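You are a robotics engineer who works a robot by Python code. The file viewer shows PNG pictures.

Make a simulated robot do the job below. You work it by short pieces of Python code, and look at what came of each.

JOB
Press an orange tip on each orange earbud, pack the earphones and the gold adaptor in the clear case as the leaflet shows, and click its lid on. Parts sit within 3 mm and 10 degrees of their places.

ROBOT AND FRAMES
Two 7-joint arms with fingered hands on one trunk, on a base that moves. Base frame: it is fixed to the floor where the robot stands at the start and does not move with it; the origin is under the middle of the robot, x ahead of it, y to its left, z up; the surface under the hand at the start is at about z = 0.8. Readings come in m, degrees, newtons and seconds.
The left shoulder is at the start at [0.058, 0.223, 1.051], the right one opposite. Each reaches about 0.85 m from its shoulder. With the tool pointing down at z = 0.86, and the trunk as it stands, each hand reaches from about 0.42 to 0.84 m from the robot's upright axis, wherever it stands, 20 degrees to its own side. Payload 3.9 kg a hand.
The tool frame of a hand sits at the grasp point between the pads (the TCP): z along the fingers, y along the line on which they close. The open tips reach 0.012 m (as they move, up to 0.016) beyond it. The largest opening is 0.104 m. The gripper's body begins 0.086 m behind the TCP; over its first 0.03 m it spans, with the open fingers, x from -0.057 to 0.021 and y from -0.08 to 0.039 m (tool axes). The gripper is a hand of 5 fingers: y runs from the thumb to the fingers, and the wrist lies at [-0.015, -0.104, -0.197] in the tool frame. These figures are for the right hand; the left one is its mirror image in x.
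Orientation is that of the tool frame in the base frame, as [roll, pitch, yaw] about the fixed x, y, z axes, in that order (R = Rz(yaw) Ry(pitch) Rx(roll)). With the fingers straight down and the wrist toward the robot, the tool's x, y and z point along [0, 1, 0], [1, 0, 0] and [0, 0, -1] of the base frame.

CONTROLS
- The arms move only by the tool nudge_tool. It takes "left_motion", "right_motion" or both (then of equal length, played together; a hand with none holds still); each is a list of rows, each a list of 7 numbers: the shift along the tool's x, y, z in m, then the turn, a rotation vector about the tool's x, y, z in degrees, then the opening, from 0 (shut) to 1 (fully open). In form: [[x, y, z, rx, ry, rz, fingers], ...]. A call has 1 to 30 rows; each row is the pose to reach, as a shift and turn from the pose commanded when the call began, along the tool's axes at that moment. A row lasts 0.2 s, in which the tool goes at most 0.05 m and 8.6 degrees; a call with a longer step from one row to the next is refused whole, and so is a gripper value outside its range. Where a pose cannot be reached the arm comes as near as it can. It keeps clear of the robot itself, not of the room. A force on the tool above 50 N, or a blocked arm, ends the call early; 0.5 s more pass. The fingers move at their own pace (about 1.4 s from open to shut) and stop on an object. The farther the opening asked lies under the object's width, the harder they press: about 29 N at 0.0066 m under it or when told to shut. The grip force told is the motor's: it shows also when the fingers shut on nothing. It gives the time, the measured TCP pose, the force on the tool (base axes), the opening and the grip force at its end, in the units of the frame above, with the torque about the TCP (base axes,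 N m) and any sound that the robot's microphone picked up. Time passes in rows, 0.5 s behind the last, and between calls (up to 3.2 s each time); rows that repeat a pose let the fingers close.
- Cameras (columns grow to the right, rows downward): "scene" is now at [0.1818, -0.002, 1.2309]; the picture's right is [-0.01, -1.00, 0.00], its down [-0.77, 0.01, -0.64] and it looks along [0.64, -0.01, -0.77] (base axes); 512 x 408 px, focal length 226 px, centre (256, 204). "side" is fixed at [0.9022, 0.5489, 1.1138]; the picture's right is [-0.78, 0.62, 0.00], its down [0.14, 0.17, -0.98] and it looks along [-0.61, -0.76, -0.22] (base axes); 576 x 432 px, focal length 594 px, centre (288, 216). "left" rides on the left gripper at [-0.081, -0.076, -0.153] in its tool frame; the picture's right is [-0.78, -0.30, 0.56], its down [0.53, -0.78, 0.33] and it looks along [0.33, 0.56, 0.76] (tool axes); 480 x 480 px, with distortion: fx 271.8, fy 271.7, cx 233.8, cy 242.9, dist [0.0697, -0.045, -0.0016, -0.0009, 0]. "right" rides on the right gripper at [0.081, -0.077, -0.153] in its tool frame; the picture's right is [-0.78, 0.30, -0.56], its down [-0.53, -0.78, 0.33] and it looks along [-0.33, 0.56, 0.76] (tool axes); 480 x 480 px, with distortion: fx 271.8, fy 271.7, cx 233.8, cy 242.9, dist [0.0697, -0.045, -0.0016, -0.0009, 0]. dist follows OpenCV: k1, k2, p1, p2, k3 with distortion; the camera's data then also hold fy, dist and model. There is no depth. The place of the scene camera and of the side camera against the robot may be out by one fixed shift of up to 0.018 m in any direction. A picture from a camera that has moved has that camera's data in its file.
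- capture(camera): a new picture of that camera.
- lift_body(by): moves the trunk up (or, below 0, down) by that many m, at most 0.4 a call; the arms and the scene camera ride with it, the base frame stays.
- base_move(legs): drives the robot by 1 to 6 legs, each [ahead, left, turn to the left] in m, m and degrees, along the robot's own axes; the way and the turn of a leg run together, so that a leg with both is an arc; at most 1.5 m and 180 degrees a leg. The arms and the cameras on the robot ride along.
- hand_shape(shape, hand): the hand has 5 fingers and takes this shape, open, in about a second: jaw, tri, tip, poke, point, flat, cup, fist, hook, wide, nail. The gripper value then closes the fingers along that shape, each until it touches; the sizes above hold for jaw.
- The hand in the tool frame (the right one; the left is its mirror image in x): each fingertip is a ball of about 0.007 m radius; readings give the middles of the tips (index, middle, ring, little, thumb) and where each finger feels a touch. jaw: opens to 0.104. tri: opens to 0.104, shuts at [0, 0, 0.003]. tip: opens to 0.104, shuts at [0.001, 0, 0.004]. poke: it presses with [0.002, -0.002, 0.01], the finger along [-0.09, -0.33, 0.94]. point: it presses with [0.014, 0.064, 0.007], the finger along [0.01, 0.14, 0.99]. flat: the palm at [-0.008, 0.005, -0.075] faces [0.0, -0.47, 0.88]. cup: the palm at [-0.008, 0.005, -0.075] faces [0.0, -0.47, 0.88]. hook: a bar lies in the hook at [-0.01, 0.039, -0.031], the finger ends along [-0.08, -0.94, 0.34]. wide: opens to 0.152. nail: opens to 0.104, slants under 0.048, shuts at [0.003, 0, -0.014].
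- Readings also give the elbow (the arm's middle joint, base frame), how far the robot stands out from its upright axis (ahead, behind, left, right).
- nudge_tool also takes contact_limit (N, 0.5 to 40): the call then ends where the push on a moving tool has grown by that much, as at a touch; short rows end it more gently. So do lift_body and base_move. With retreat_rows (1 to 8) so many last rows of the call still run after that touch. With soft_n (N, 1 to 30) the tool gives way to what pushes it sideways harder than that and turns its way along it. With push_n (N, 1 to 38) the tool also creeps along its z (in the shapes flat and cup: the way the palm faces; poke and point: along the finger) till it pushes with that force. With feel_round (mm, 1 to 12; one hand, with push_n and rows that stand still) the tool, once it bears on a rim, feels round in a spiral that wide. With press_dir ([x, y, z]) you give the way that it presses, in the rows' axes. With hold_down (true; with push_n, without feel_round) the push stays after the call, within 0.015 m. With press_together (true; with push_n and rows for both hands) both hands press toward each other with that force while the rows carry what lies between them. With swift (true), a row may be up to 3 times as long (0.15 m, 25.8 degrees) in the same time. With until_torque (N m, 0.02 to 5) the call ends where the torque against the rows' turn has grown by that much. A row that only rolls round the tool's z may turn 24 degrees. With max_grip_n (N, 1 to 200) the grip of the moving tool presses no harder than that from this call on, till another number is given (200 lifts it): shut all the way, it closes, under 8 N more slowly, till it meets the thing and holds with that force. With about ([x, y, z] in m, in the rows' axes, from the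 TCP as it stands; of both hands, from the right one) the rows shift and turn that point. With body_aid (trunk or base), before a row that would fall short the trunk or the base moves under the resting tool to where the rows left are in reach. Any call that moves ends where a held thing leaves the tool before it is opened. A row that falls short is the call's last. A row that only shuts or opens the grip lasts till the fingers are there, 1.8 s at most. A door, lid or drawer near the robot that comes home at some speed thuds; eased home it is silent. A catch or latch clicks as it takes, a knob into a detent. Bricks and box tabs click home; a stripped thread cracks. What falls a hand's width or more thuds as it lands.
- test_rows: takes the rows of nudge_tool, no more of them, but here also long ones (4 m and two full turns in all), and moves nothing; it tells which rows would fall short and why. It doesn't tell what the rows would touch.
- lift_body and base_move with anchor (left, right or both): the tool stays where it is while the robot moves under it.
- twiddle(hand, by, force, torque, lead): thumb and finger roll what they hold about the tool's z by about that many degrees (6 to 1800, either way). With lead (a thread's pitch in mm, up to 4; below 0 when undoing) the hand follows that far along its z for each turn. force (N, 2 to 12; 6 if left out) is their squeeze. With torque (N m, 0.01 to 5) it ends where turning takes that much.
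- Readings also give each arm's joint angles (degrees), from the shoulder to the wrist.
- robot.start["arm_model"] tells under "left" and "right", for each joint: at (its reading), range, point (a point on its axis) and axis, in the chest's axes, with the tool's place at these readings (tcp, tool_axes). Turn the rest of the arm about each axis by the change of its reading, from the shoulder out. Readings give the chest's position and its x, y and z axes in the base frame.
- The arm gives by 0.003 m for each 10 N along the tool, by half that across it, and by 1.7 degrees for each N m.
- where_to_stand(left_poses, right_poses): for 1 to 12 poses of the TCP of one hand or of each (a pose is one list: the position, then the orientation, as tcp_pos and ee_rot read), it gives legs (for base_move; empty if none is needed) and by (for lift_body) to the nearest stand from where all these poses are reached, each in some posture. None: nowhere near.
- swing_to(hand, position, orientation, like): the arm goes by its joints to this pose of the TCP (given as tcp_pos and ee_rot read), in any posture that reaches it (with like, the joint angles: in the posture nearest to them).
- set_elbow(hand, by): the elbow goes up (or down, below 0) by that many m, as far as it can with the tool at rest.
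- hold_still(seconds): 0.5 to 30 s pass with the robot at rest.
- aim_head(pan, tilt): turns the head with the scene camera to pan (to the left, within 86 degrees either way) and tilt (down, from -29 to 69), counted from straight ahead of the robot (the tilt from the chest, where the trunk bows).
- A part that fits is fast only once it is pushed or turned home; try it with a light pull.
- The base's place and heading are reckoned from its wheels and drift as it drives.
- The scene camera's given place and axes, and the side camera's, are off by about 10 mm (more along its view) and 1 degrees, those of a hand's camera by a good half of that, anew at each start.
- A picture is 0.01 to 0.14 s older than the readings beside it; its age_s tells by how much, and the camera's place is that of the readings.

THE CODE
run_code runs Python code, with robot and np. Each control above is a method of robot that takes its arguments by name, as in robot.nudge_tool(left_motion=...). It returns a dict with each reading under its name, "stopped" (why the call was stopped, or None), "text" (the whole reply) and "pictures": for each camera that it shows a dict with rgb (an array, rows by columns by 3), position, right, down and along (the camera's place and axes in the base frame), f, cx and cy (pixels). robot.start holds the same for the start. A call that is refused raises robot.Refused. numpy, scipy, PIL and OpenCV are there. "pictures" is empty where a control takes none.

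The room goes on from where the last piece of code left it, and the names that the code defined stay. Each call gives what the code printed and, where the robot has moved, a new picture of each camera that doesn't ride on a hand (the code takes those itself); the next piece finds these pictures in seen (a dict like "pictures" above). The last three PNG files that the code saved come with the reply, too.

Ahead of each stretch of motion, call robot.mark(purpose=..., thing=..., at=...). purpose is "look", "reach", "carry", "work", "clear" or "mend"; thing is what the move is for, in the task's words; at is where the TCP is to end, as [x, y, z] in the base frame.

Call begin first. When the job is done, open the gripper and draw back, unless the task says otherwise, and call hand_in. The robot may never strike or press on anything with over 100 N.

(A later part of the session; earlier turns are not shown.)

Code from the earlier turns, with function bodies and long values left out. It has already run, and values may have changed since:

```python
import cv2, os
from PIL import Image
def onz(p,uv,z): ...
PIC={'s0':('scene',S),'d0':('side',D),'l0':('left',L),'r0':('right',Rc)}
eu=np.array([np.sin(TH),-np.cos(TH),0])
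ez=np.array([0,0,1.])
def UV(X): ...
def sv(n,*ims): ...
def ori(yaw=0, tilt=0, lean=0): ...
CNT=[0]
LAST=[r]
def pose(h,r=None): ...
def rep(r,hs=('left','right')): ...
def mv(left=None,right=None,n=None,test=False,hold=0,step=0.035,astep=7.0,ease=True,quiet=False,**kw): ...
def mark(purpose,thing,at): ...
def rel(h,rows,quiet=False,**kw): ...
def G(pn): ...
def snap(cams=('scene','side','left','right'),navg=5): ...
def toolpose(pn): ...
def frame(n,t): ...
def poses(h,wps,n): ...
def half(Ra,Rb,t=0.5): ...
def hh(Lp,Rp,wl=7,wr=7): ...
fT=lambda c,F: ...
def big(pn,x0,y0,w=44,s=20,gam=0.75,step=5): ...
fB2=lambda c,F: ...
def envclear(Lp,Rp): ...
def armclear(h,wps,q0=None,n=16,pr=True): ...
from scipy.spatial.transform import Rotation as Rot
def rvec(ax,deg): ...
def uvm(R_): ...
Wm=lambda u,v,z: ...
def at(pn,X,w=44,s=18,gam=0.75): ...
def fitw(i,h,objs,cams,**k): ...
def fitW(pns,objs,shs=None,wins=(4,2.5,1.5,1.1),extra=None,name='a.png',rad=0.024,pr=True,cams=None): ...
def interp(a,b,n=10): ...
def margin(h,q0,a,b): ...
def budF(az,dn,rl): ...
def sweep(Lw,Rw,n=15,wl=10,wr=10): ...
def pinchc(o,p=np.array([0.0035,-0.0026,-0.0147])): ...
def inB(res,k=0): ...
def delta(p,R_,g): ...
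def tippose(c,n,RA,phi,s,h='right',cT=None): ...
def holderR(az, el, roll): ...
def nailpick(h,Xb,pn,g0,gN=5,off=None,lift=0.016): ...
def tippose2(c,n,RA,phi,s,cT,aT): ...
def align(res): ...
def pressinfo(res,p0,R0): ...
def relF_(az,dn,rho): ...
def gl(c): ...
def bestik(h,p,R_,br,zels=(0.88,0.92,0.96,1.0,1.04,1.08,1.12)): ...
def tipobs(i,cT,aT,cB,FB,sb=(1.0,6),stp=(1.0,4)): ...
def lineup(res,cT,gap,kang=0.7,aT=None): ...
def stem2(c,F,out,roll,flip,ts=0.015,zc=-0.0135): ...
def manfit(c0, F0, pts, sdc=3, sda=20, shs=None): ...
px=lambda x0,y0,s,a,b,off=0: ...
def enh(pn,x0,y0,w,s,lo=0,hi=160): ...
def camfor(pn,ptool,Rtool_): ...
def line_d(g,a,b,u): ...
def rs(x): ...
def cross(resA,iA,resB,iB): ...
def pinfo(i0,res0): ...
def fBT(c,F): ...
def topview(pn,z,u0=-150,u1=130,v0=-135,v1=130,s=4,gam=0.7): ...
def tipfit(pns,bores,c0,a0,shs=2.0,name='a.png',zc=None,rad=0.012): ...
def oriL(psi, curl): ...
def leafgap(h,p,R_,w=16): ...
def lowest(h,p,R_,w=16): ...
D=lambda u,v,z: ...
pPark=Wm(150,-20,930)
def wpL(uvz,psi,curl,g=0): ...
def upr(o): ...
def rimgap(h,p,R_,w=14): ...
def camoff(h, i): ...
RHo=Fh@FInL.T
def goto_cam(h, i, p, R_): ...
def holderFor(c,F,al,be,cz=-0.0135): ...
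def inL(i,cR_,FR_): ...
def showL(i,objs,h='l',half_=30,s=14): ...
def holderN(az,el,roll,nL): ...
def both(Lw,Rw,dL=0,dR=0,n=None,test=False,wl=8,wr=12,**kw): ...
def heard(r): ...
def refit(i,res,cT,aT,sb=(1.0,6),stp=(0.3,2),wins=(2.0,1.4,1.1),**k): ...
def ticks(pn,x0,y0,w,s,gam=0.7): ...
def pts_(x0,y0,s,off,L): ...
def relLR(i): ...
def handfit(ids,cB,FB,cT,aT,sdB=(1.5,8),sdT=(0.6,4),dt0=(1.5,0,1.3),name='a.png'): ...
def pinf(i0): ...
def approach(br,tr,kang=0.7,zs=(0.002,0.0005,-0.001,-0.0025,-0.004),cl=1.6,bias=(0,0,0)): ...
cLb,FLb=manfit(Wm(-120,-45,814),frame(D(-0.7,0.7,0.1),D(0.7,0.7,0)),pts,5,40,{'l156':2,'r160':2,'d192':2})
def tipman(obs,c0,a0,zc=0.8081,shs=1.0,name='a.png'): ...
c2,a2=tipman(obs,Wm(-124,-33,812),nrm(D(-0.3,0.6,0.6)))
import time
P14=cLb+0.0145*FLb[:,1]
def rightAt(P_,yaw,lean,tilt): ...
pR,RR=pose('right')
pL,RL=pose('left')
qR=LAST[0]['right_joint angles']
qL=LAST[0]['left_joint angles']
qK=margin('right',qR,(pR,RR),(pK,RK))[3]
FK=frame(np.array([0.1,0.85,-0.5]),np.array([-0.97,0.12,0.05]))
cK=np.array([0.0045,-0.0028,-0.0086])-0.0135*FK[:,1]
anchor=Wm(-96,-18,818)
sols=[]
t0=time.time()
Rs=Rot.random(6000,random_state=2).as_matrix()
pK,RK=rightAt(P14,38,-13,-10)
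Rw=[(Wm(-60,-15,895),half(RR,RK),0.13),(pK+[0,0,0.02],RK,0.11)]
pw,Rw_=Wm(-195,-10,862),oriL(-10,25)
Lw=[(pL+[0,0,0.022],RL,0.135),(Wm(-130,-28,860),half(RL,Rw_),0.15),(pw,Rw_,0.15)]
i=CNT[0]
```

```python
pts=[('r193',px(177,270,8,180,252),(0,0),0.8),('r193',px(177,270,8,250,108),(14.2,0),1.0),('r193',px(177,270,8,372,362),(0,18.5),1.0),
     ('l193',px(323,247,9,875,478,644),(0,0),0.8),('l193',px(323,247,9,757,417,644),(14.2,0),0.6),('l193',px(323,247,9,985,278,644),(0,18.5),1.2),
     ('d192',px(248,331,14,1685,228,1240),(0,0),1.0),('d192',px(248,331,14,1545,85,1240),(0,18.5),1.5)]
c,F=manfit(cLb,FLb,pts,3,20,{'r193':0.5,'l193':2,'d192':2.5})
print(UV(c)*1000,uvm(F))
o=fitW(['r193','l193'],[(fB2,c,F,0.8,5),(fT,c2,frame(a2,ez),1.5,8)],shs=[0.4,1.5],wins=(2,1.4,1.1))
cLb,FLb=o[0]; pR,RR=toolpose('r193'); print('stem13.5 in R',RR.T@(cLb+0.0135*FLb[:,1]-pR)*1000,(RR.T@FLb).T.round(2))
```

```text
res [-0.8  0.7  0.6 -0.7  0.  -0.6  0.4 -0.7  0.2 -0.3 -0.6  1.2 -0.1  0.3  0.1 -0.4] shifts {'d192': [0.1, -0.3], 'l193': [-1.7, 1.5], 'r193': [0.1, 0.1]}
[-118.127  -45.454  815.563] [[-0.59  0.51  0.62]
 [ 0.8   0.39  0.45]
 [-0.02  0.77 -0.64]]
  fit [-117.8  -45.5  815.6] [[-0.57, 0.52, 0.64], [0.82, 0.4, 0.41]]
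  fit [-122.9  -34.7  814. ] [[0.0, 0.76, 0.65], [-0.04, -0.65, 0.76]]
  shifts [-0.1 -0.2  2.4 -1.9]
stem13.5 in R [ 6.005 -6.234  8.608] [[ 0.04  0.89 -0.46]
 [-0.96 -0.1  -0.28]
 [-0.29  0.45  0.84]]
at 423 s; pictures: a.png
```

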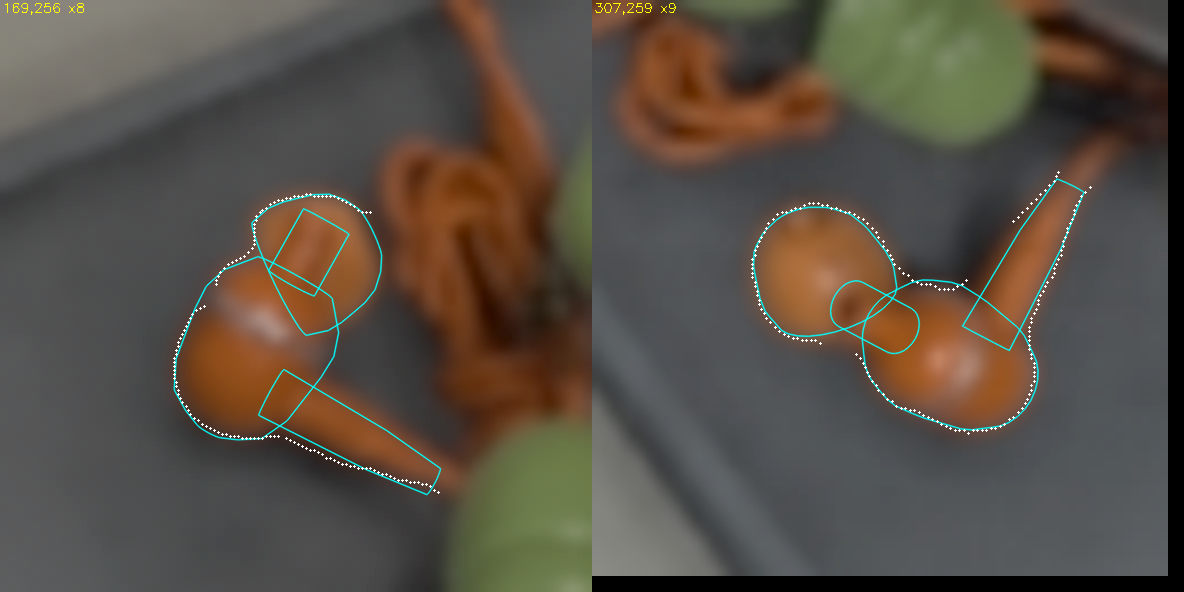

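```python
d=RR.T@(cLb+0.0135*FLb[:,1]-pR)-np.array([0.0045,-0.002,-0.0095]); print(d*1000)
r=rel('right',[[*(d*[0.6,0.6,0.45]),0,0,0,0.11],[*(d*[1,1,0.8]),0,0,0,0.11],[*d,0,0,0,0.11]],contact_limit=2.0); print(r.get('right_touch'))
snap(navg=8); i=CNT[0]
o=fitW(['r%d'%i,'l%d'%i],[(fB2,cLb,FLb,0.8,5),(fT,*o[1],0.8,5)],shs=[0.5,2],wins=(3,2,1.4,1.1))
pR,RR=toolpose('r%d'%i); c,F=o[0]; print('stem13.5 in R',RR.T@(c+0.0135*F[:,1]-pR)*1000,(RR.T@F).T.round(2))
```

```text
[ 1.505 -4.234 18.108]
stopped: None | clock 424.5 | {"right joints allow a turn about the tool's z of": [100.0, -220.0], 'stops so far': 1}
right uvz [-103.837  -33.571  813.6  ] rot [166.8, 9.8, 105.2] F [-0.4, -0.1, 0.7] T [0.02, 0.01, 0.01] w 0.0126 gf 0.0 idx [0.0025, 0.0128, -0.0145] th [0.002, -0.0136, -0.0151] q [86.3, 16.8, -89.6, 110.3, 26.0, -87.9, 74.0]
None
snap 194
  fit [-118.1  -45.9  815.5] [[-0.59, 0.56, 0.58], [0.8, 0.36, 0.47]]
  fit [-123.1  -35.1  814.1] [[-0.04, 0.73, 0.68], [-0.04, -0.68, 0.73]]
  shifts [ 0.1 -0.   2.2 -1.1]
stem13.5 in R [  5.483  -1.747 -10.605] [[ 0.05  0.92 -0.4 ]
 [-0.93 -0.1  -0.35]
 [-0.36  0.39  0.85]]
at 425 s; pictures: scene, side, a.png
```

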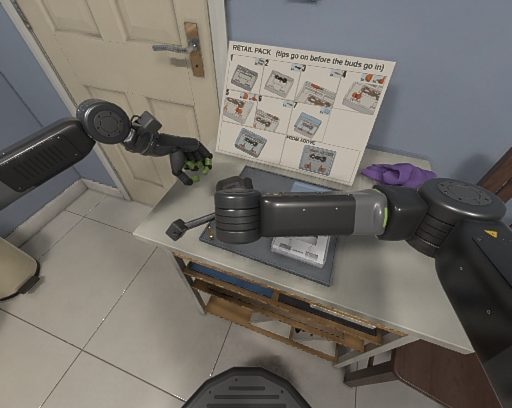

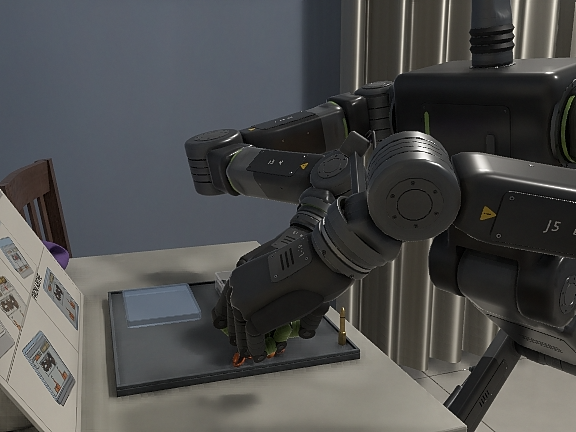

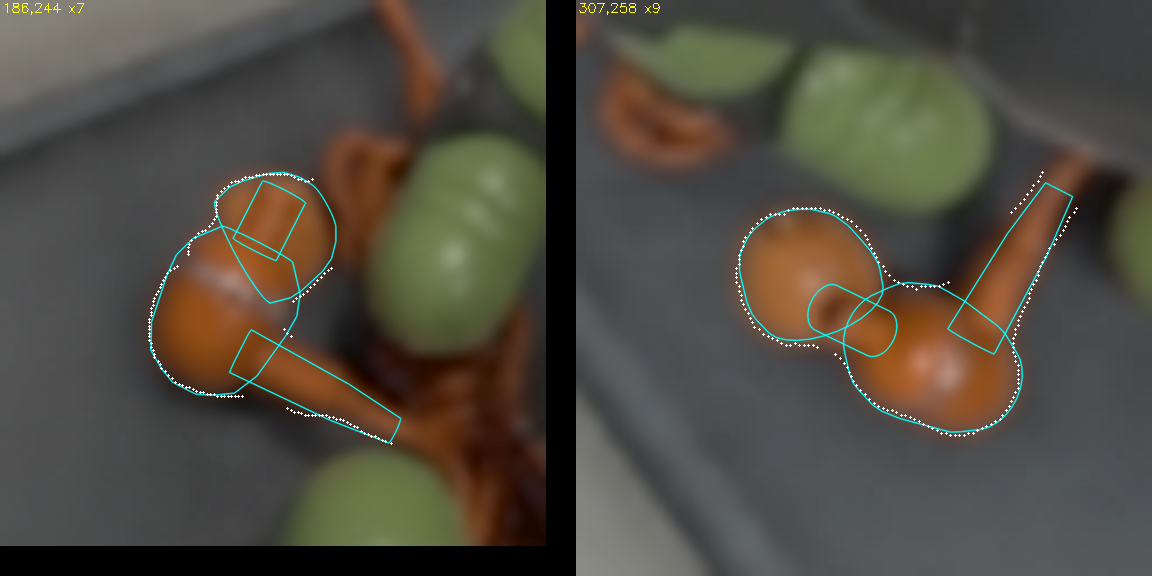

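```python
d=[0.0013,-0.0003,-0.0006]
r=rel('right',[d+[0,0,0,0.11],d+[0,0,0,0.11],d+[0,0,0,0],d+[0,0,0,0]],max_grip_n=7); heard(r); print(r.get('right_touch'))
snap(navg=8); i=CNT[0]
sv('b.png',at('r%d'%i,P14,70,12,0.65),at('l%d'%i,P14,70,12,0.65))
```

```text
stopped: None | clock 426.7 | {'left_mean force': [-0.03, 0.02, -0.11], 'right_mean force': [-0.26, -0.09, 0.11], 'right_touch': [[0.0044, -0.0007, -0.0077], None, None, None, [0.0038, -0.0045, -0.0081]], "right joints allow a turn about the tool's z of": [100.0, -220.0], 'stops so far': 1}
right uvz [-104.762  -33.386  814.4  ] rot [166.8, 9.8, 105.2] F [0.1, -0.1, -0.4] T [-0.01, 0.0, 0.0] w 0.0002 gf 6.8 idx [0.0058, 0.0044, -0.0142] th [0.0029, -0.0083, -0.0148] q [86.3, 16.5, -89.5, 110.1, 26.1, -88.0, 74.0]
[[0.0044, -0.0007, -0.0077], None, None, None, [0.0038, -0.0045, -0.0081]]
snap 195
at 427 s; pictures: scene, side, b.png
```

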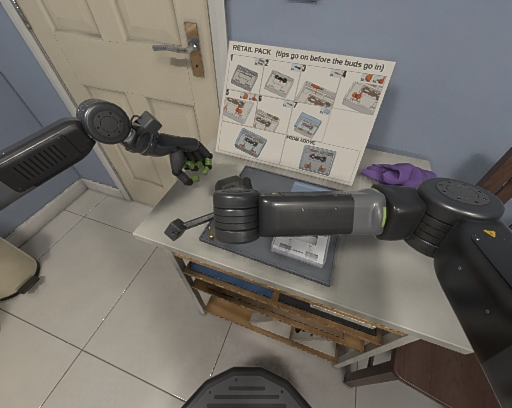

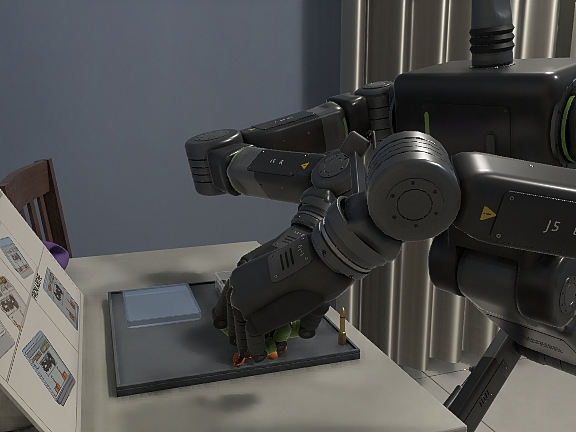

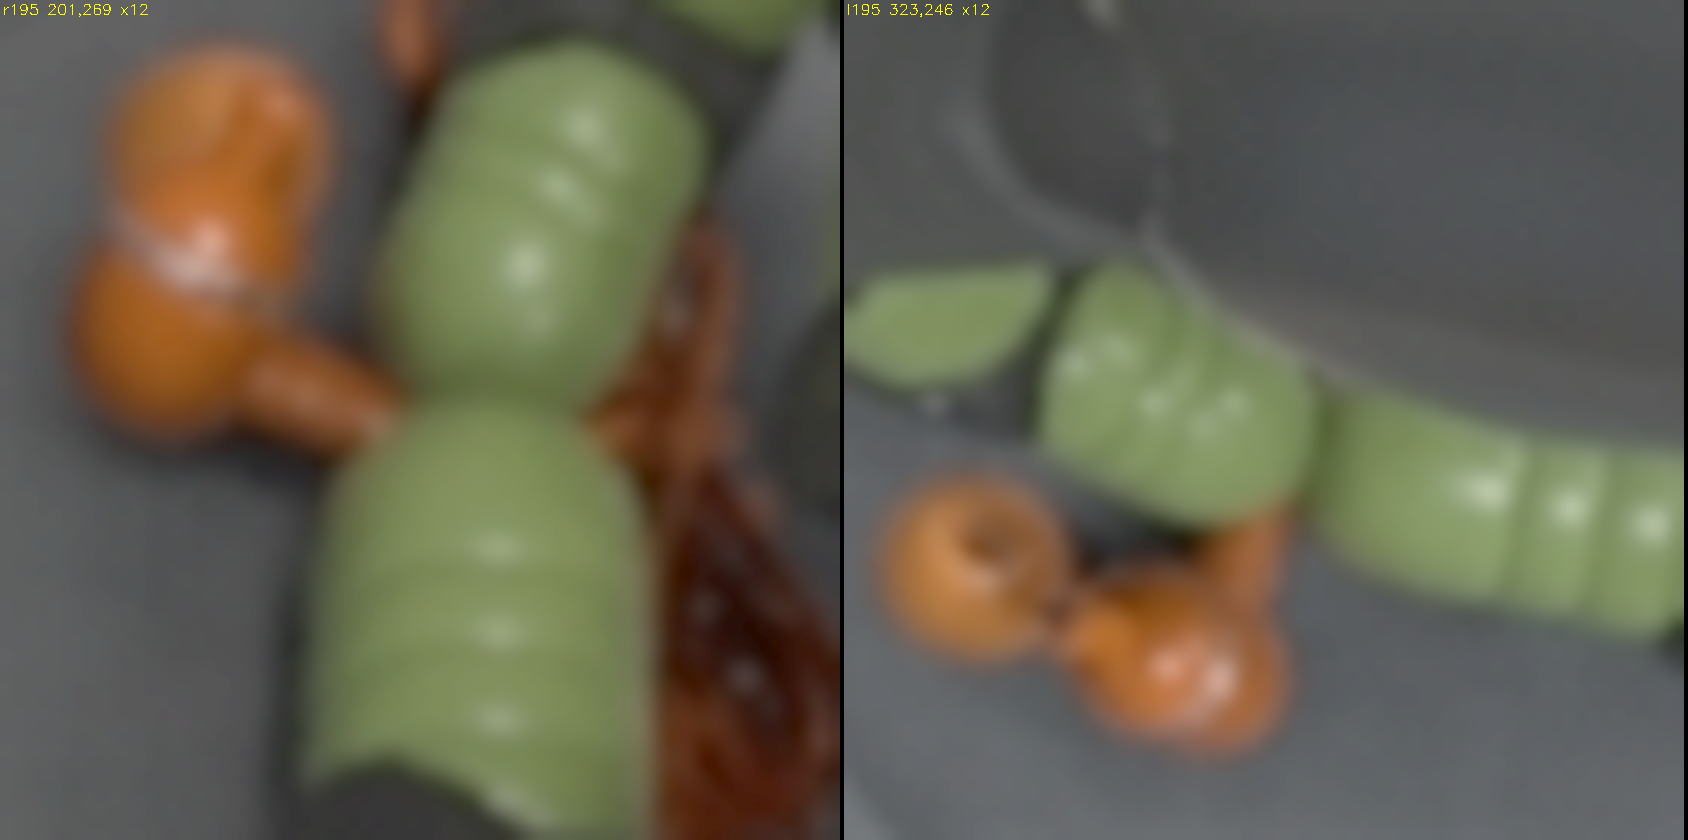

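```python
pts=[('r195',px(201,269,12,172,335),(0,0),0.8),('r195',px(201,269,12,275,95),(14.2,0),1.0),('r195',px(201,269,12,360,418),(0,11.5),1.2),
     ('l195',px(323,246,12,1210,678,844),(0,0),0.8),('l195',px(323,246,12,1060,612,844),(14.2,0),0.6),('l195',px(323,246,12,1255,540,844),(0,10),1.2)]
c,F=manfit(cLb,FLb,pts,3,20,{'r195':0.4,'l195':2.5})
X2=onz(G('l195'),px(323,246,12,992,540,844)+[2.2,-1.3],0.8166); X2[2]=0.8081
o=fitW(['r195','l195'],[(fB2,c,F,0.8,5),(fT,X2,frame(ez,eu),2,3)],shs=[0.4,2.5],wins=(3,2,1.4,1.1),extra=upr)
pR,RR=toolpose('r195'); cLb,FLb=o[0]; X2=o[1][0]
cInR=RR.T@(cLb-pR); FInR=RR.T@FLb; print(cInR*1000,FInR.T.round(2),(cInR+0.0135*FInR[:,1])*1000)
```

```text
res [-0.6  0.2  0.6 -0.4  0.1  0.2 -0.  -0.3 -0.1  0.3  0.2 -0.5] shifts {'l195': [0.7, 2.1], 'r195': [0.0, -0.0]}
  fit [-117.9  -47.3  814.4] [[-0.56, 0.43, 0.7], [0.81, 0.48, 0.35]]
  fit [-124.5  -33.5  808.4] [[0.0, 0.0, 1.0], [1.0, 0.0, -0.0]]
  shifts [-0.2  0.1 -0.3 -1.8]
[16.78  -3.126 -3.847] [[ 0.07  0.83 -0.55]
 [-0.98 -0.04 -0.2 ]
 [-0.19  0.56  0.81]] [ 3.552 -3.689 -6.485]
at 427 s; pictures: a.png
```

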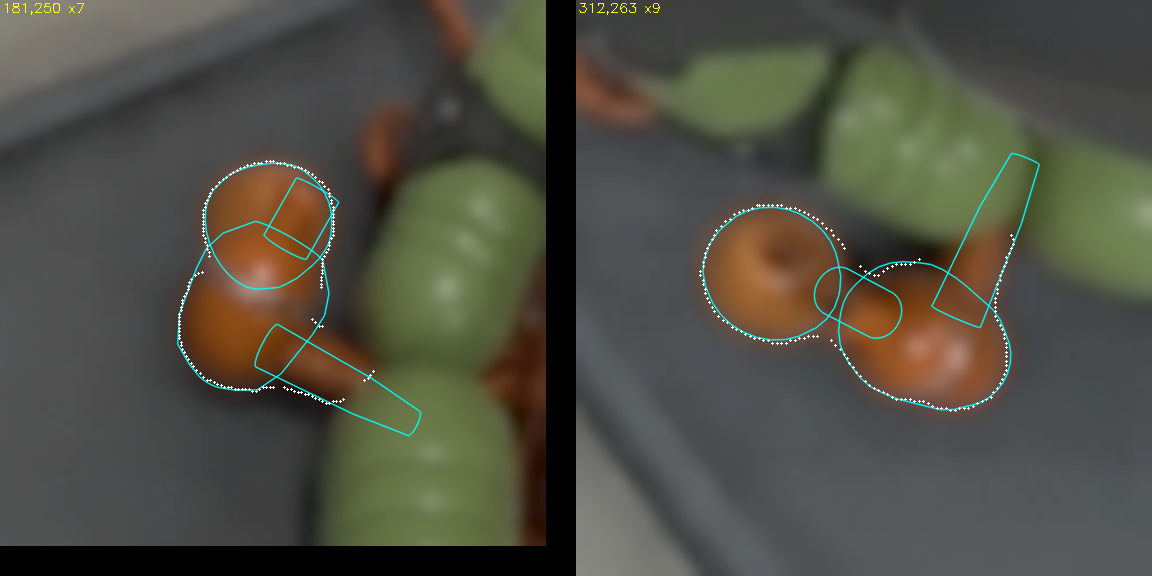

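```python
cInR=np.array([0.017,-0.003,-0.0048]); eInR=cInR+0.0185*FInR[:,1]
pR,RR=pose('right'); qR=LAST[0]['right_joint angles']; qL=LAST[0]['left_joint angles']; pL,RL=pose('left')
offL=np.array([-0.003,-0.0012,-0.0068]); offR=np.array([0.003,-0.0012,-0.0068])
Lpick=(X2-ori(2)@offL,ori(2)); print('rimgap',[(y,round(rimgap('left',X2-ori(y)@offL,ori(y)),1)) for y in (-4,0,2,4,8)], margin('left',qL,(pL,RL),Lpick))
out=[]
for yaw in (40,60,80,100):
  for tilt in (0,20,40):
    for lean in (-30,-15,0,15):
        R_=ori(yaw); R_=rvec(R_[:,0],lean)@R_; R_=rvec(R_[:,1],tilt)@R_
        p_=Wm(-18,-22,842)-R_@eInR; e=envclear((Wm(-200,0,950),RHo),(p_,R_))
        if e<8: continue
        g=[hh(Lpick,(p_,R_),14,0)[0][0]]+[hh((Wm(u,v,808)-ori(y)@offL,ori(y)),(p_,R_),14,0)[0][0] for u,v,y in ((-90,80,0),(-90,80,-25),(-75,80,-25))]
        m=margin('right',qR,(pR,RR),(p_,R_))
        out.append((yaw,tilt,lean,int(e),[int(x) for x in g],int(m[1]),int(m[2])))
for o_ in out: print(o_)
```

```text
rimgap [(-4, np.float64(0.8)), (0, np.float64(2.6)), (2, np.float64(3.6)), (4, np.float64(2.8)), (8, np.float64(1.1))] (np.float64(34.83312885434627), np.float64(34.83312885434627), np.float64(143.02249904890454), array([ 86.324,  33.195, -83.529, 109.167,  47.586, -72.998,  60.409]))
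(40, 0, -15, 13, [14, -8, 0, -7], 19, 118)
(40, 0, 0, 30, [-7, -15, -5, -15], 28, 119)
(40, 0, 15, 25, [-3, -26, -12, -27], 28, 121)
(40, 20, 0, 15, [26, -12, 21, 9], 30, 115)
(40, 20, 15, 26, [36, -22, 20, 7], 40, 117)
(40, 40, 0, 12, [66, 13, 47, 33], 34, 102)
(40, 40, 15, 15, [65, 12, 48, 34], 42, 93)
(60, 0, 15, 25, [0, -31, -12, -24], 37, 122)
(60, 20, 15, 14, [42, -28, 13, 6], 43, 120)
(60, 40, 15, 13, [50, 8, 32, 20], 47, 99)
(80, 0, 15, 14, [16, -31, -14, -21], 42, 124)
(80, 20, 15, 14, [28, -29, 6, 2], 39, 122)
(100, 0, 15, 14, [21, -28, -12, -19], 43, 126)
(100, 20, 15, 14, [21, -24, -1, -9], 32, 125)
at 427 s; pictures: none, as the robot has not moved
```

```python
RHp,nP=holderN(-16,56,0,np.array([-1.,0.001,0.05]))
for cp in ((-70,-10,863),(-62,-14,863)):
    pHp=Wm(*cp)-RHp@np.array([-0.003,-0.001,-0.0145])
    for u,v in ((-85,82),(-72,82),(-62,82)):
        print(cp,u,v,[(y,int(hh((pHp,RHp),(Wm(u,v,808)-ori(y)@offR,ori(y)),8,14)[0][0]),int(rimgap('right',Wm(u,v,808.1)-ori(y)@offR,ori(y)))) for y in (65,80)])
R_=ori(48); R_=rvec(R_[:,0],8)@R_; RPk=rvec(R_[:,1],38)@R_
def atE(u,v,z,R_): return (Wm(u,v,z)-R_@eInR,R_,0)
print('stem end now',UV(pR+RR@eInR)*1000)
Rw=[(pR+D(2,-3,14),RR,0),atE(-70,-32,843,half(RR,RPk,0.4)),atE(-40,-24,842,half(RR,RPk,0.8)),atE(-18,-21,842,RPk)]
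armclear('right',Rw); sweep(None,Rw,14,14,0)
for p_,R_ in poses('right',Rw,8): print((UV(p_+R_@eInR)*1000).round(),(UV(p_+R_@cInR)*1000).round(),{k:v for k,v in lowest('right',p_,R_,0).items() if v[2]<834})
```

```text
(-70, -10, 863) -85 82 [(65, 11, 11), (80, 18, 9)]
(-70, -10, 863) -72 82 [(65, 21, 15), (80, 18, 17)]
(-70, -10, 863) -62 82 [(65, 25, 15), (80, 19, 17)]
(-62, -14, 863) -85 82 [(65, 8, 11), (80, 20, 9)]
(-62, -14, 863) -72 82 [(65, 17, 15), (80, 21, 17)]
(-62, -14, 863) -62 82 [(65, 25, 15), (80, 22, 17)]
stem end now [-101.593  -37.998  821.816]
right forearm-table min 95 (row 15) end 95 | margin min 26 end 43 | elbow z end 0.957 [ 76.  43. -68. 101.  89. -56.  38.]
hands [52, 56, 61, 66, 72, 79, 85, 92, 98, 105, 111, 119, 126, 131] Linail-Rindex
env [19, 21, 24, 26, 29, 31, 33, 33, 32, 32, 31, 28, np.float64(23.682375706035153), np.float64(10.785971682344186)]
[-96. -40. 837.] [-111.  -49.  831.] {'thumb': [-84.0, -62.0, np.float64(829.7)], 'tnail': [-96.0, -52.0, np.float64(832.4)]}
[-87. -37. 839.] [-102.  -47.  835.] {'thumb': [-73.0, -58.0, np.float64(833.7)]}
[-76. -34. 842.] [-91. -45. 840.] {}
[-65. -31. 843.] [-79. -42. 843.] {}
[-53. -27. 843.] [-67. -39. 845.] {}
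[-42. -24. 842.] [-55. -36. 847.] {}
[-29. -22. 842.] [-42. -34. 849.] {}
[-18. -21. 842.] [-30. -32. 850.] {'curl': [-6.0, 46.0, np.float64(829.2)]}
at 427 s; pictures: none, as the robot has not moved
```

```python
Rw=[(pR+D(2,-3,14),RR,0),atE(-70,-32,841,half(RR,RPk,0.4)),atE(-42,-24,840,half(RR,RPk,0.8)),atE(-24,-21,841,RPk)]
mark('mend','earphones',Rw[-1][0])
r=mv(None,Rw,n=14); heard(r); print(r.get('right_touch'))
snap(navg=8); i=CNT[0]
sv('a.png',topview('s%d'%i,813,-150,20,-90,50,5),topview('l%d'%i,813,-150,20,-90,50,5))
sv('b.png',big('r%d'%i,170,240,110,7,gam=0.65),at('d%d'%i,Wm(-80,-25,820),110,7,0.6))
```

```text
stopped: None | clock 430.5 | {'right_touch': [[0.0042, -0.0008, -0.0084], None, None, None, [0.0036, -0.0043, -0.0085]], "right joints allow a turn about the tool's z of": [160.0, -120.0], 'stops so far': 1}
right uvz [-30.012 -22.138 833.2  ] rot [-170.1, -37.6, 110.8] F [-0.1, 0.3, 0.5] T [-0.01, -0.01, 0.0] w 0.0002 gf 7.4 idx [0.0047, 0.0041, -0.0123] th [0.0029, -0.0083, -0.0148] q [75.7, 42.5, -68.4, 101.1, 88.3, -55.0, 39.1]
[[0.0042, -0.0008, -0.0084], None, None, None, [0.0036, -0.0043, -0.0085]]
snap 196
at 431 s; pictures: scene, side, a.png, b.png
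```

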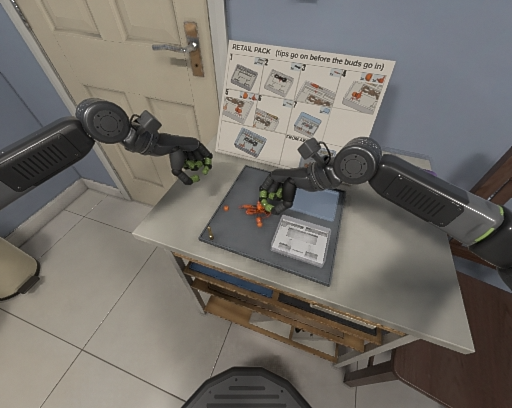

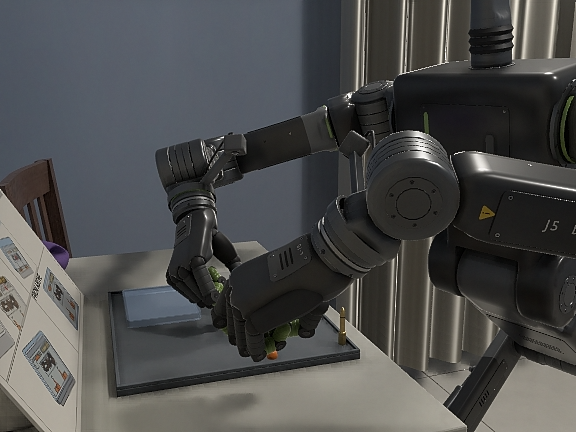

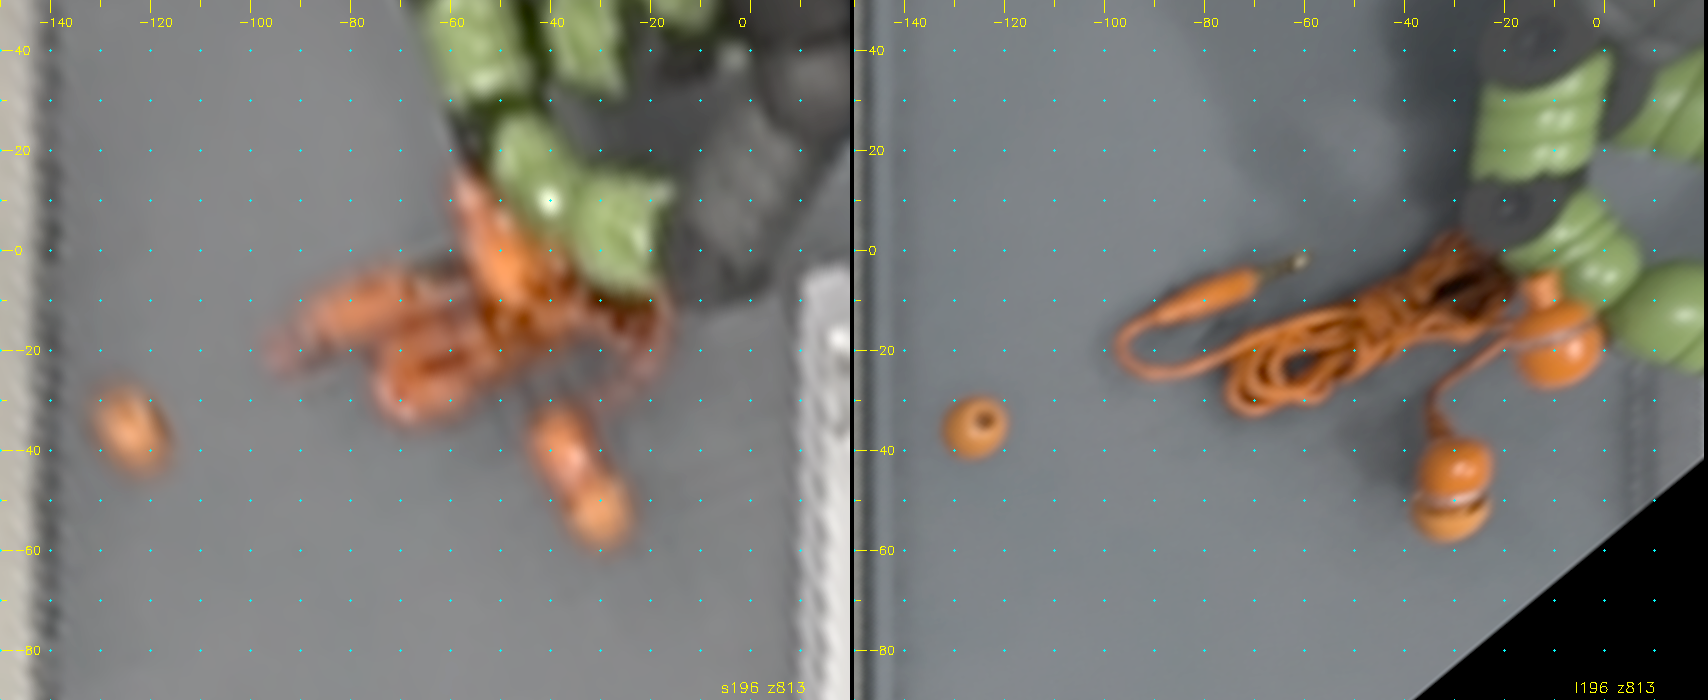

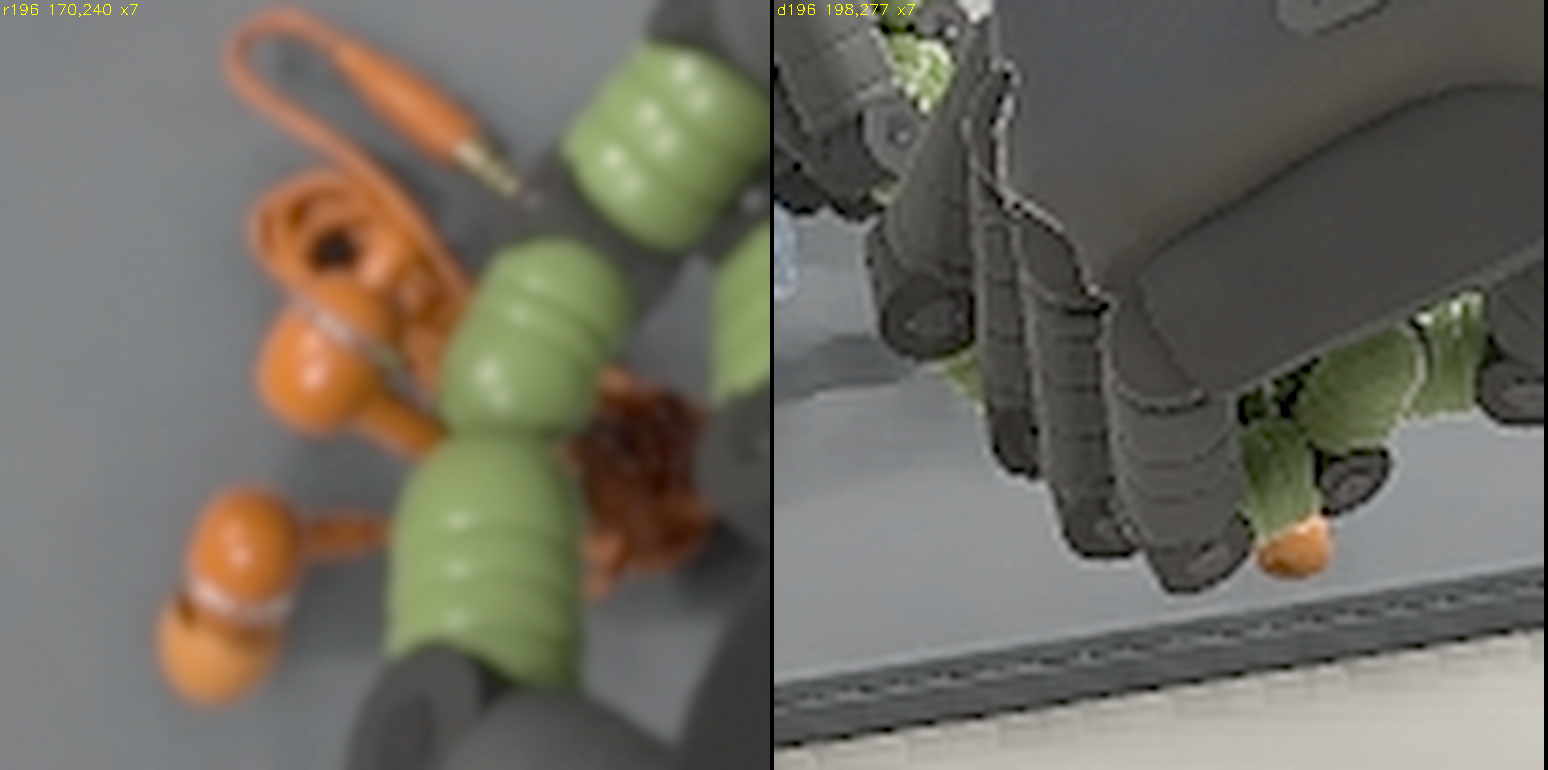

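```python
import inspect
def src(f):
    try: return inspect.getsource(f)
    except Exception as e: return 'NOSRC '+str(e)
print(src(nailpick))
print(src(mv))
```

```text
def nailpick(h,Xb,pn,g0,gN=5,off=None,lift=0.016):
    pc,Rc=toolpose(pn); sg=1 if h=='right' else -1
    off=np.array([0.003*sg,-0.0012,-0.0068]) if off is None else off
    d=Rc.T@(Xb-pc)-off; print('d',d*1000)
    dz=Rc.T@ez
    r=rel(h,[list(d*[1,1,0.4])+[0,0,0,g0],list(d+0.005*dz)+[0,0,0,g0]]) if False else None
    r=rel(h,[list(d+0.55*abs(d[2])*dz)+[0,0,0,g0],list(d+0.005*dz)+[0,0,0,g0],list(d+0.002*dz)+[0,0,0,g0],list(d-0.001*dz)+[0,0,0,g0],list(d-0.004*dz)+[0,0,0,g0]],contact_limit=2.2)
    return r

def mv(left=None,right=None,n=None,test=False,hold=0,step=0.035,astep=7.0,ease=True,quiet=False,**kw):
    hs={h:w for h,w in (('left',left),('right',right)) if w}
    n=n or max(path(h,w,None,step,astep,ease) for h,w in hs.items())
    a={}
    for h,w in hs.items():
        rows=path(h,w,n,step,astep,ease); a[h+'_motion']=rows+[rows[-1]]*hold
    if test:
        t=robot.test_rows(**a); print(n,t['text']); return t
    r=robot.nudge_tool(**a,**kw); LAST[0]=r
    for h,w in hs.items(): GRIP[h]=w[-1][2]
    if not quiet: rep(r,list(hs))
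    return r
at 431 s; pictures: none, as the robot has not moved
```

```python
snap(navg=6); i=CNT[0]; print(i)
rep(LAST[0])
Image.fromarray(np.hstack([cv2.resize(PIC['l%d'%i][1]['rgb'],(960,960),interpolation=cv2.INTER_CUBIC),cv2.resize(PIC['r%d'%i][1]['rgb'],(960,960),interpolation=cv2.INTER_CUBIC)])).save('a.png')
print([k for k in PIC if k.endswith(str(i))])
Image.fromarray(np.hstack([cv2.resize(PIC['s%d'%i][1]['rgb'],(1024,816),interpolation=cv2.INTER_CUBIC)[:720,:],cv2.resize(PIC['d%d'%i][1]['rgb'],(960,720),interpolation=cv2.INTER_CUBIC)])).save('b.png')
```

```text
snap 197
197
stopped: None | clock 430.5 | {'right_touch': [[0.0042, -0.0008, -0.0084], None, None, None, [0.0036, -0.0043, -0.0085]], "right joints allow a turn about the tool's z of": [160.0, -120.0], 'stops so far': 1}
left uvz [-194.69    -8.144  860.8  ] rot [-179.6, 25.2, 59.2] F [-0.4, 0.6, -1.0] T [-0.01, -0.02, 0.02] w 0.0147 gf 0.0 idx [-0.0025, 0.0153, -0.0124] th [-0.0028, -0.0162, -0.0151] q [83.1, 43.3, -68.7, 89.7, 91.8, -58.2, 17.9]
right uvz [-30.012 -22.138 833.2  ] rot [-170.1, -37.6, 110.8] F [-0.1, 0.3, 0.5] T [-0.01, -0.01, 0.0] w 0.0002 gf 7.4 idx [0.0047, 0.0041, -0.0123] th [0.0029, -0.0083, -0.0148] q [75.7, 42.5, -68.4, 101.1, 88.3, -55.0, 39.1]
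['s197', 'd197', 'l197', 'r197']
at 431 s; pictures: a.png, b.png
```

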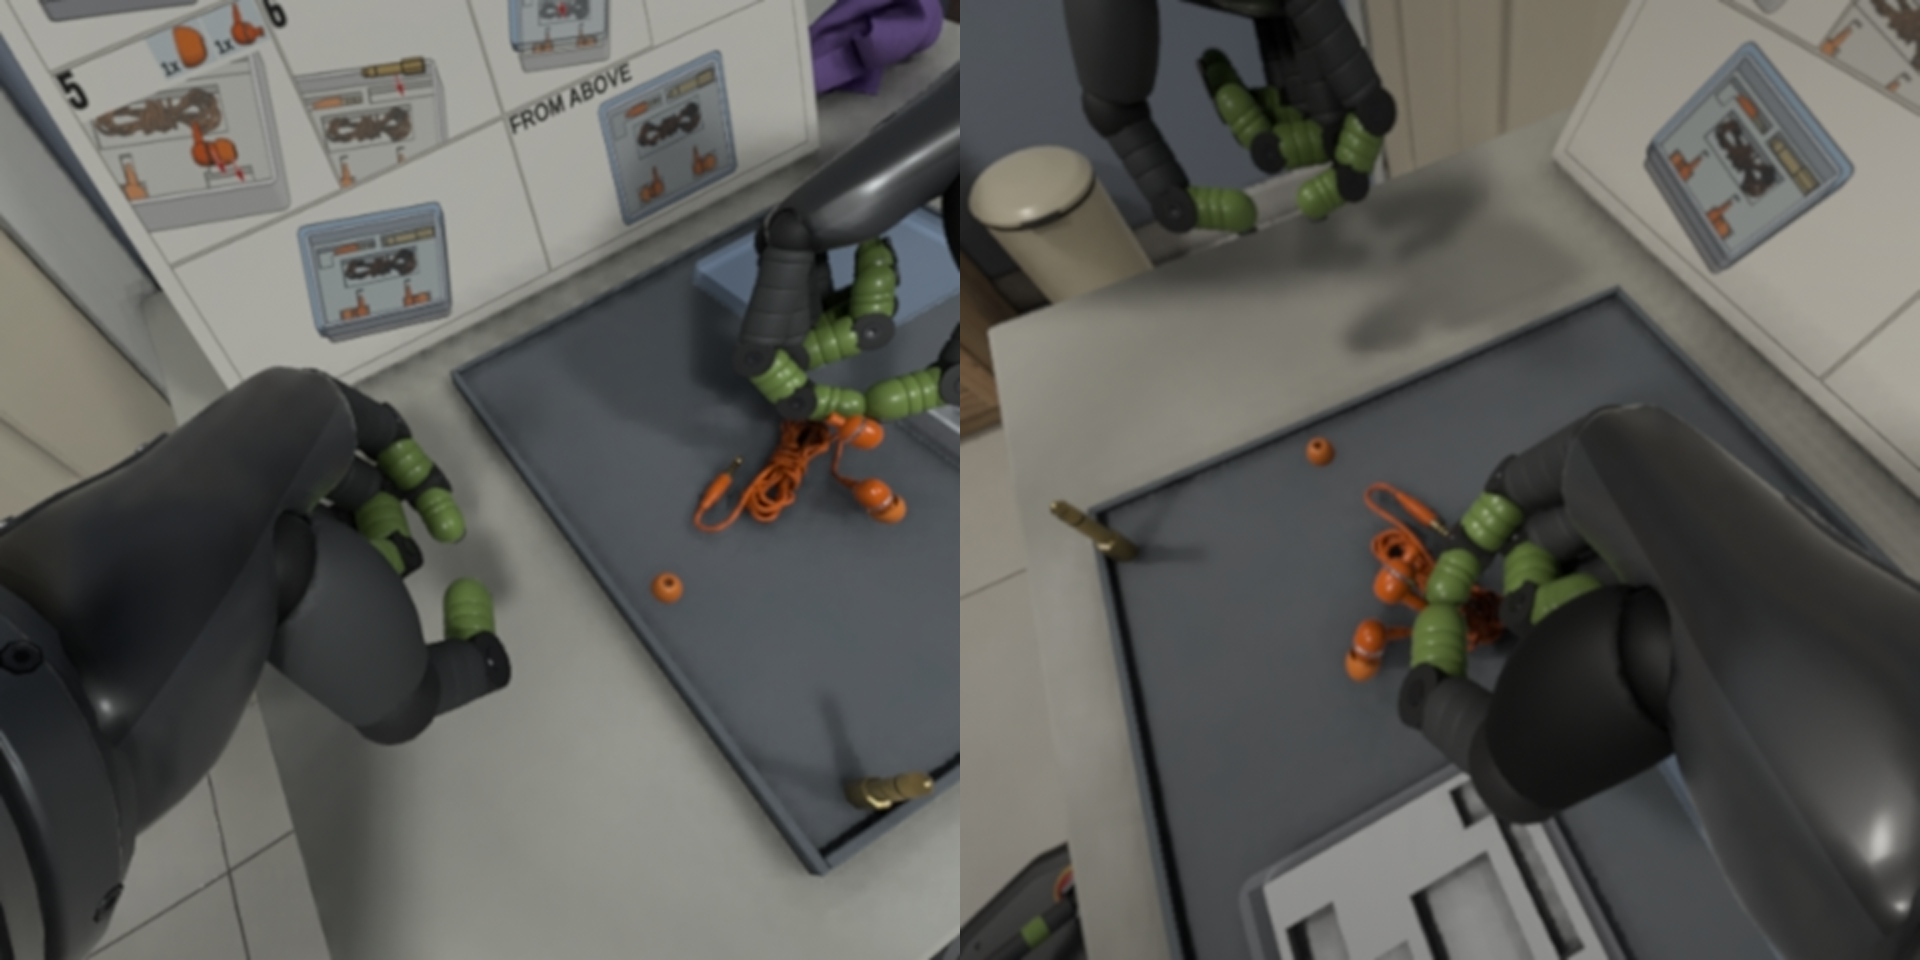

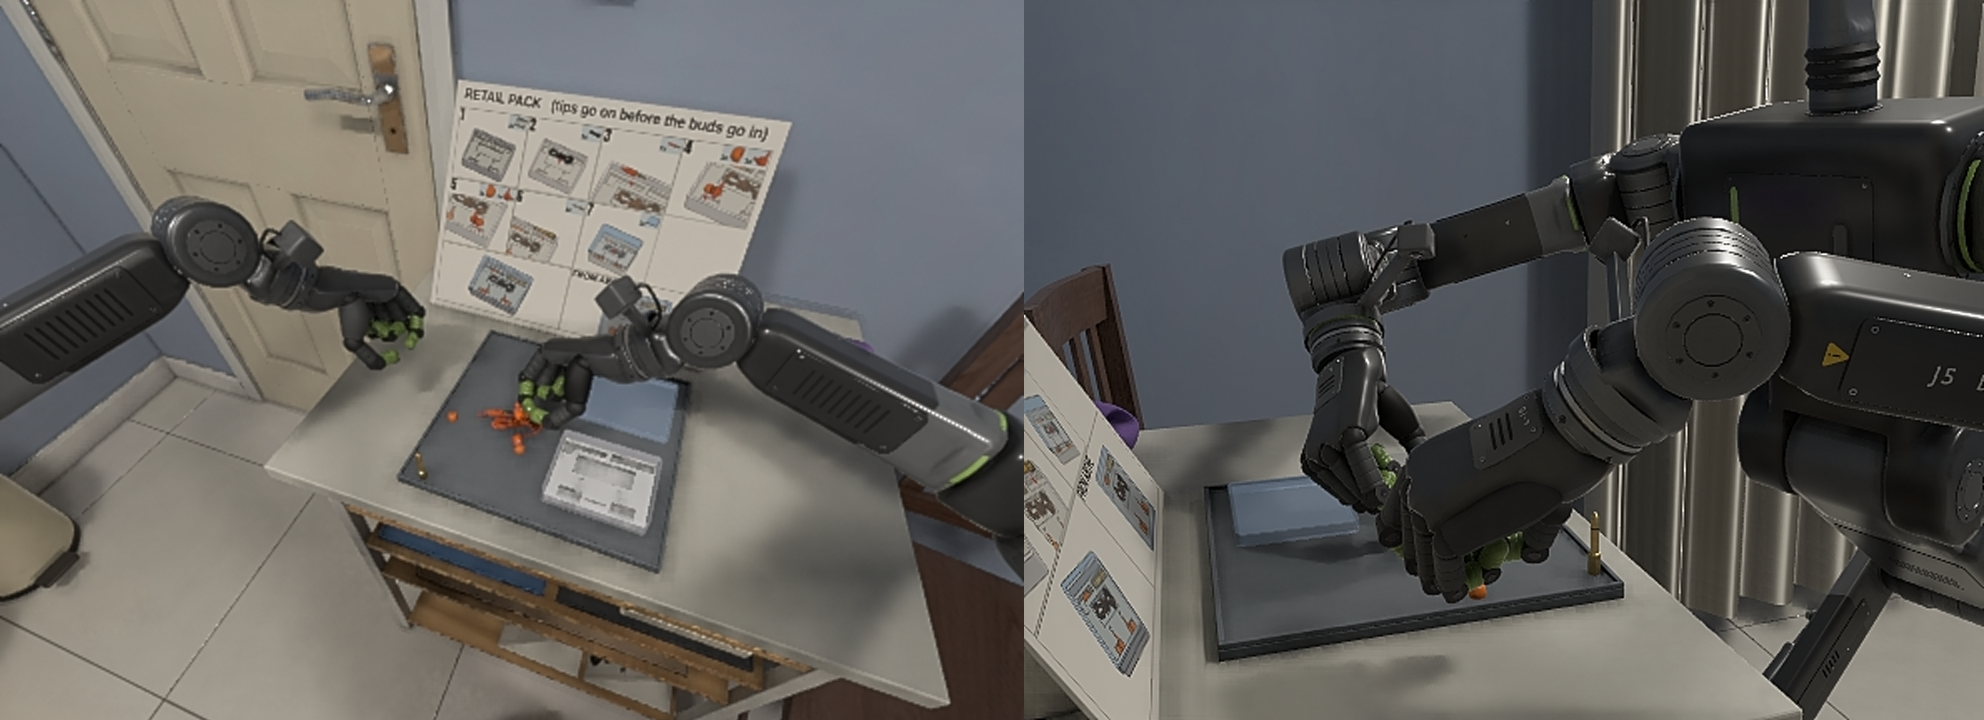

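```python
print((UV(X2)*1000).round(1))
oo=fitW(['l197','r197'],[(fT,X2,frame(ez,eu),3,3)],extra=upr,rad=0.012)
X2=oo[0][0].copy(); X2[2]=0.8081
Rl=ori(2); offT=np.array([-0.0024,-0.0012,-0.0068])
pG=X2-Rl@offT; print(UV(pG)*1000,'rimgap',rimgap('left',pG,Rl),lowest('left',pG,Rl))
print(hh((pG,Rl),pose('right'),14,3))
Lw=[(pG+D(-14,4,34),oriL(-1,6),0.14),(pG+D(0,0,13),Rl,0.14)]
sweep(Lw,None); armclear('left',Lw); mv(left=Lw,test=True)
```

```text
[-124.5  -33.5  808.4]
  fit [-124.3  -34.3  807.8] [[0.0, -0.0, 1.0], [1.0, -0.0, -0.0]]
  shifts [ 0.3 -1.  -0.7 -0.9]
[-126.744  -33.142  801.3  ] rimgap 4.1945799475055505 {'index': [-124.0, -20.0, np.float64(808.3)], 'thumb': [-125.0, -69.0, np.float64(808.3)], 'curl': [-138.0, -29.0, np.float64(824.3)], 'palm': [-168.0, -13.0, np.float64(876.3)], 'cam': [-40.0, -112.0, np.float64(937.3)], 'inail': [-128.0, -23.0, np.float64(808.0)], 'tnail': [-128.0, -46.0, np.float64(808.6)]}
[(np.float64(52.5), 'Lindex-Rindex'), (np.float64(58.4), 'Lpalm-Rindex'), (np.float64(67.1), 'Lindex-Rcurl')]
hands [121, 117, 112, 107, 102, 96, 90, 84, 78, 72, 67, 62, 58, 55, 52] Lindex-Rindex
env [np.float64(14.648966008652176), np.float64(14.648966008652176), np.float64(14.648966008652176), np.float64(14.648966008652176), np.float64(14.648966008652176), np.float64(14.648966008652176), np.float64(14.648966008652176), np.float64(14.648966008652176), np.float64(14.648966008652176), np.float64(14.648966008652176), np.float64(14.648966008652176), np.float64(14.648966008652176), np.float64(14.648966008652176), np.float64(14.648966008652176), 13]
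left forearm-table min 153 (row 15) end 153 | margin min 34 end 34 | elbow z end 0.994 [ 88.  33. -83. 110.  49. -74.  60.]
6 every row is in reach
left fingertips at the last pose, as now bent (base frame): [[0.539, 0.045, 0.827], [0.525, 0.063, 0.862], [0.527, 0.079, 0.87], [0.53, 0.09, 0.876], [0.51, 0.055, 0.829]]
at 431 s; pictures: scene, side, a.png
```

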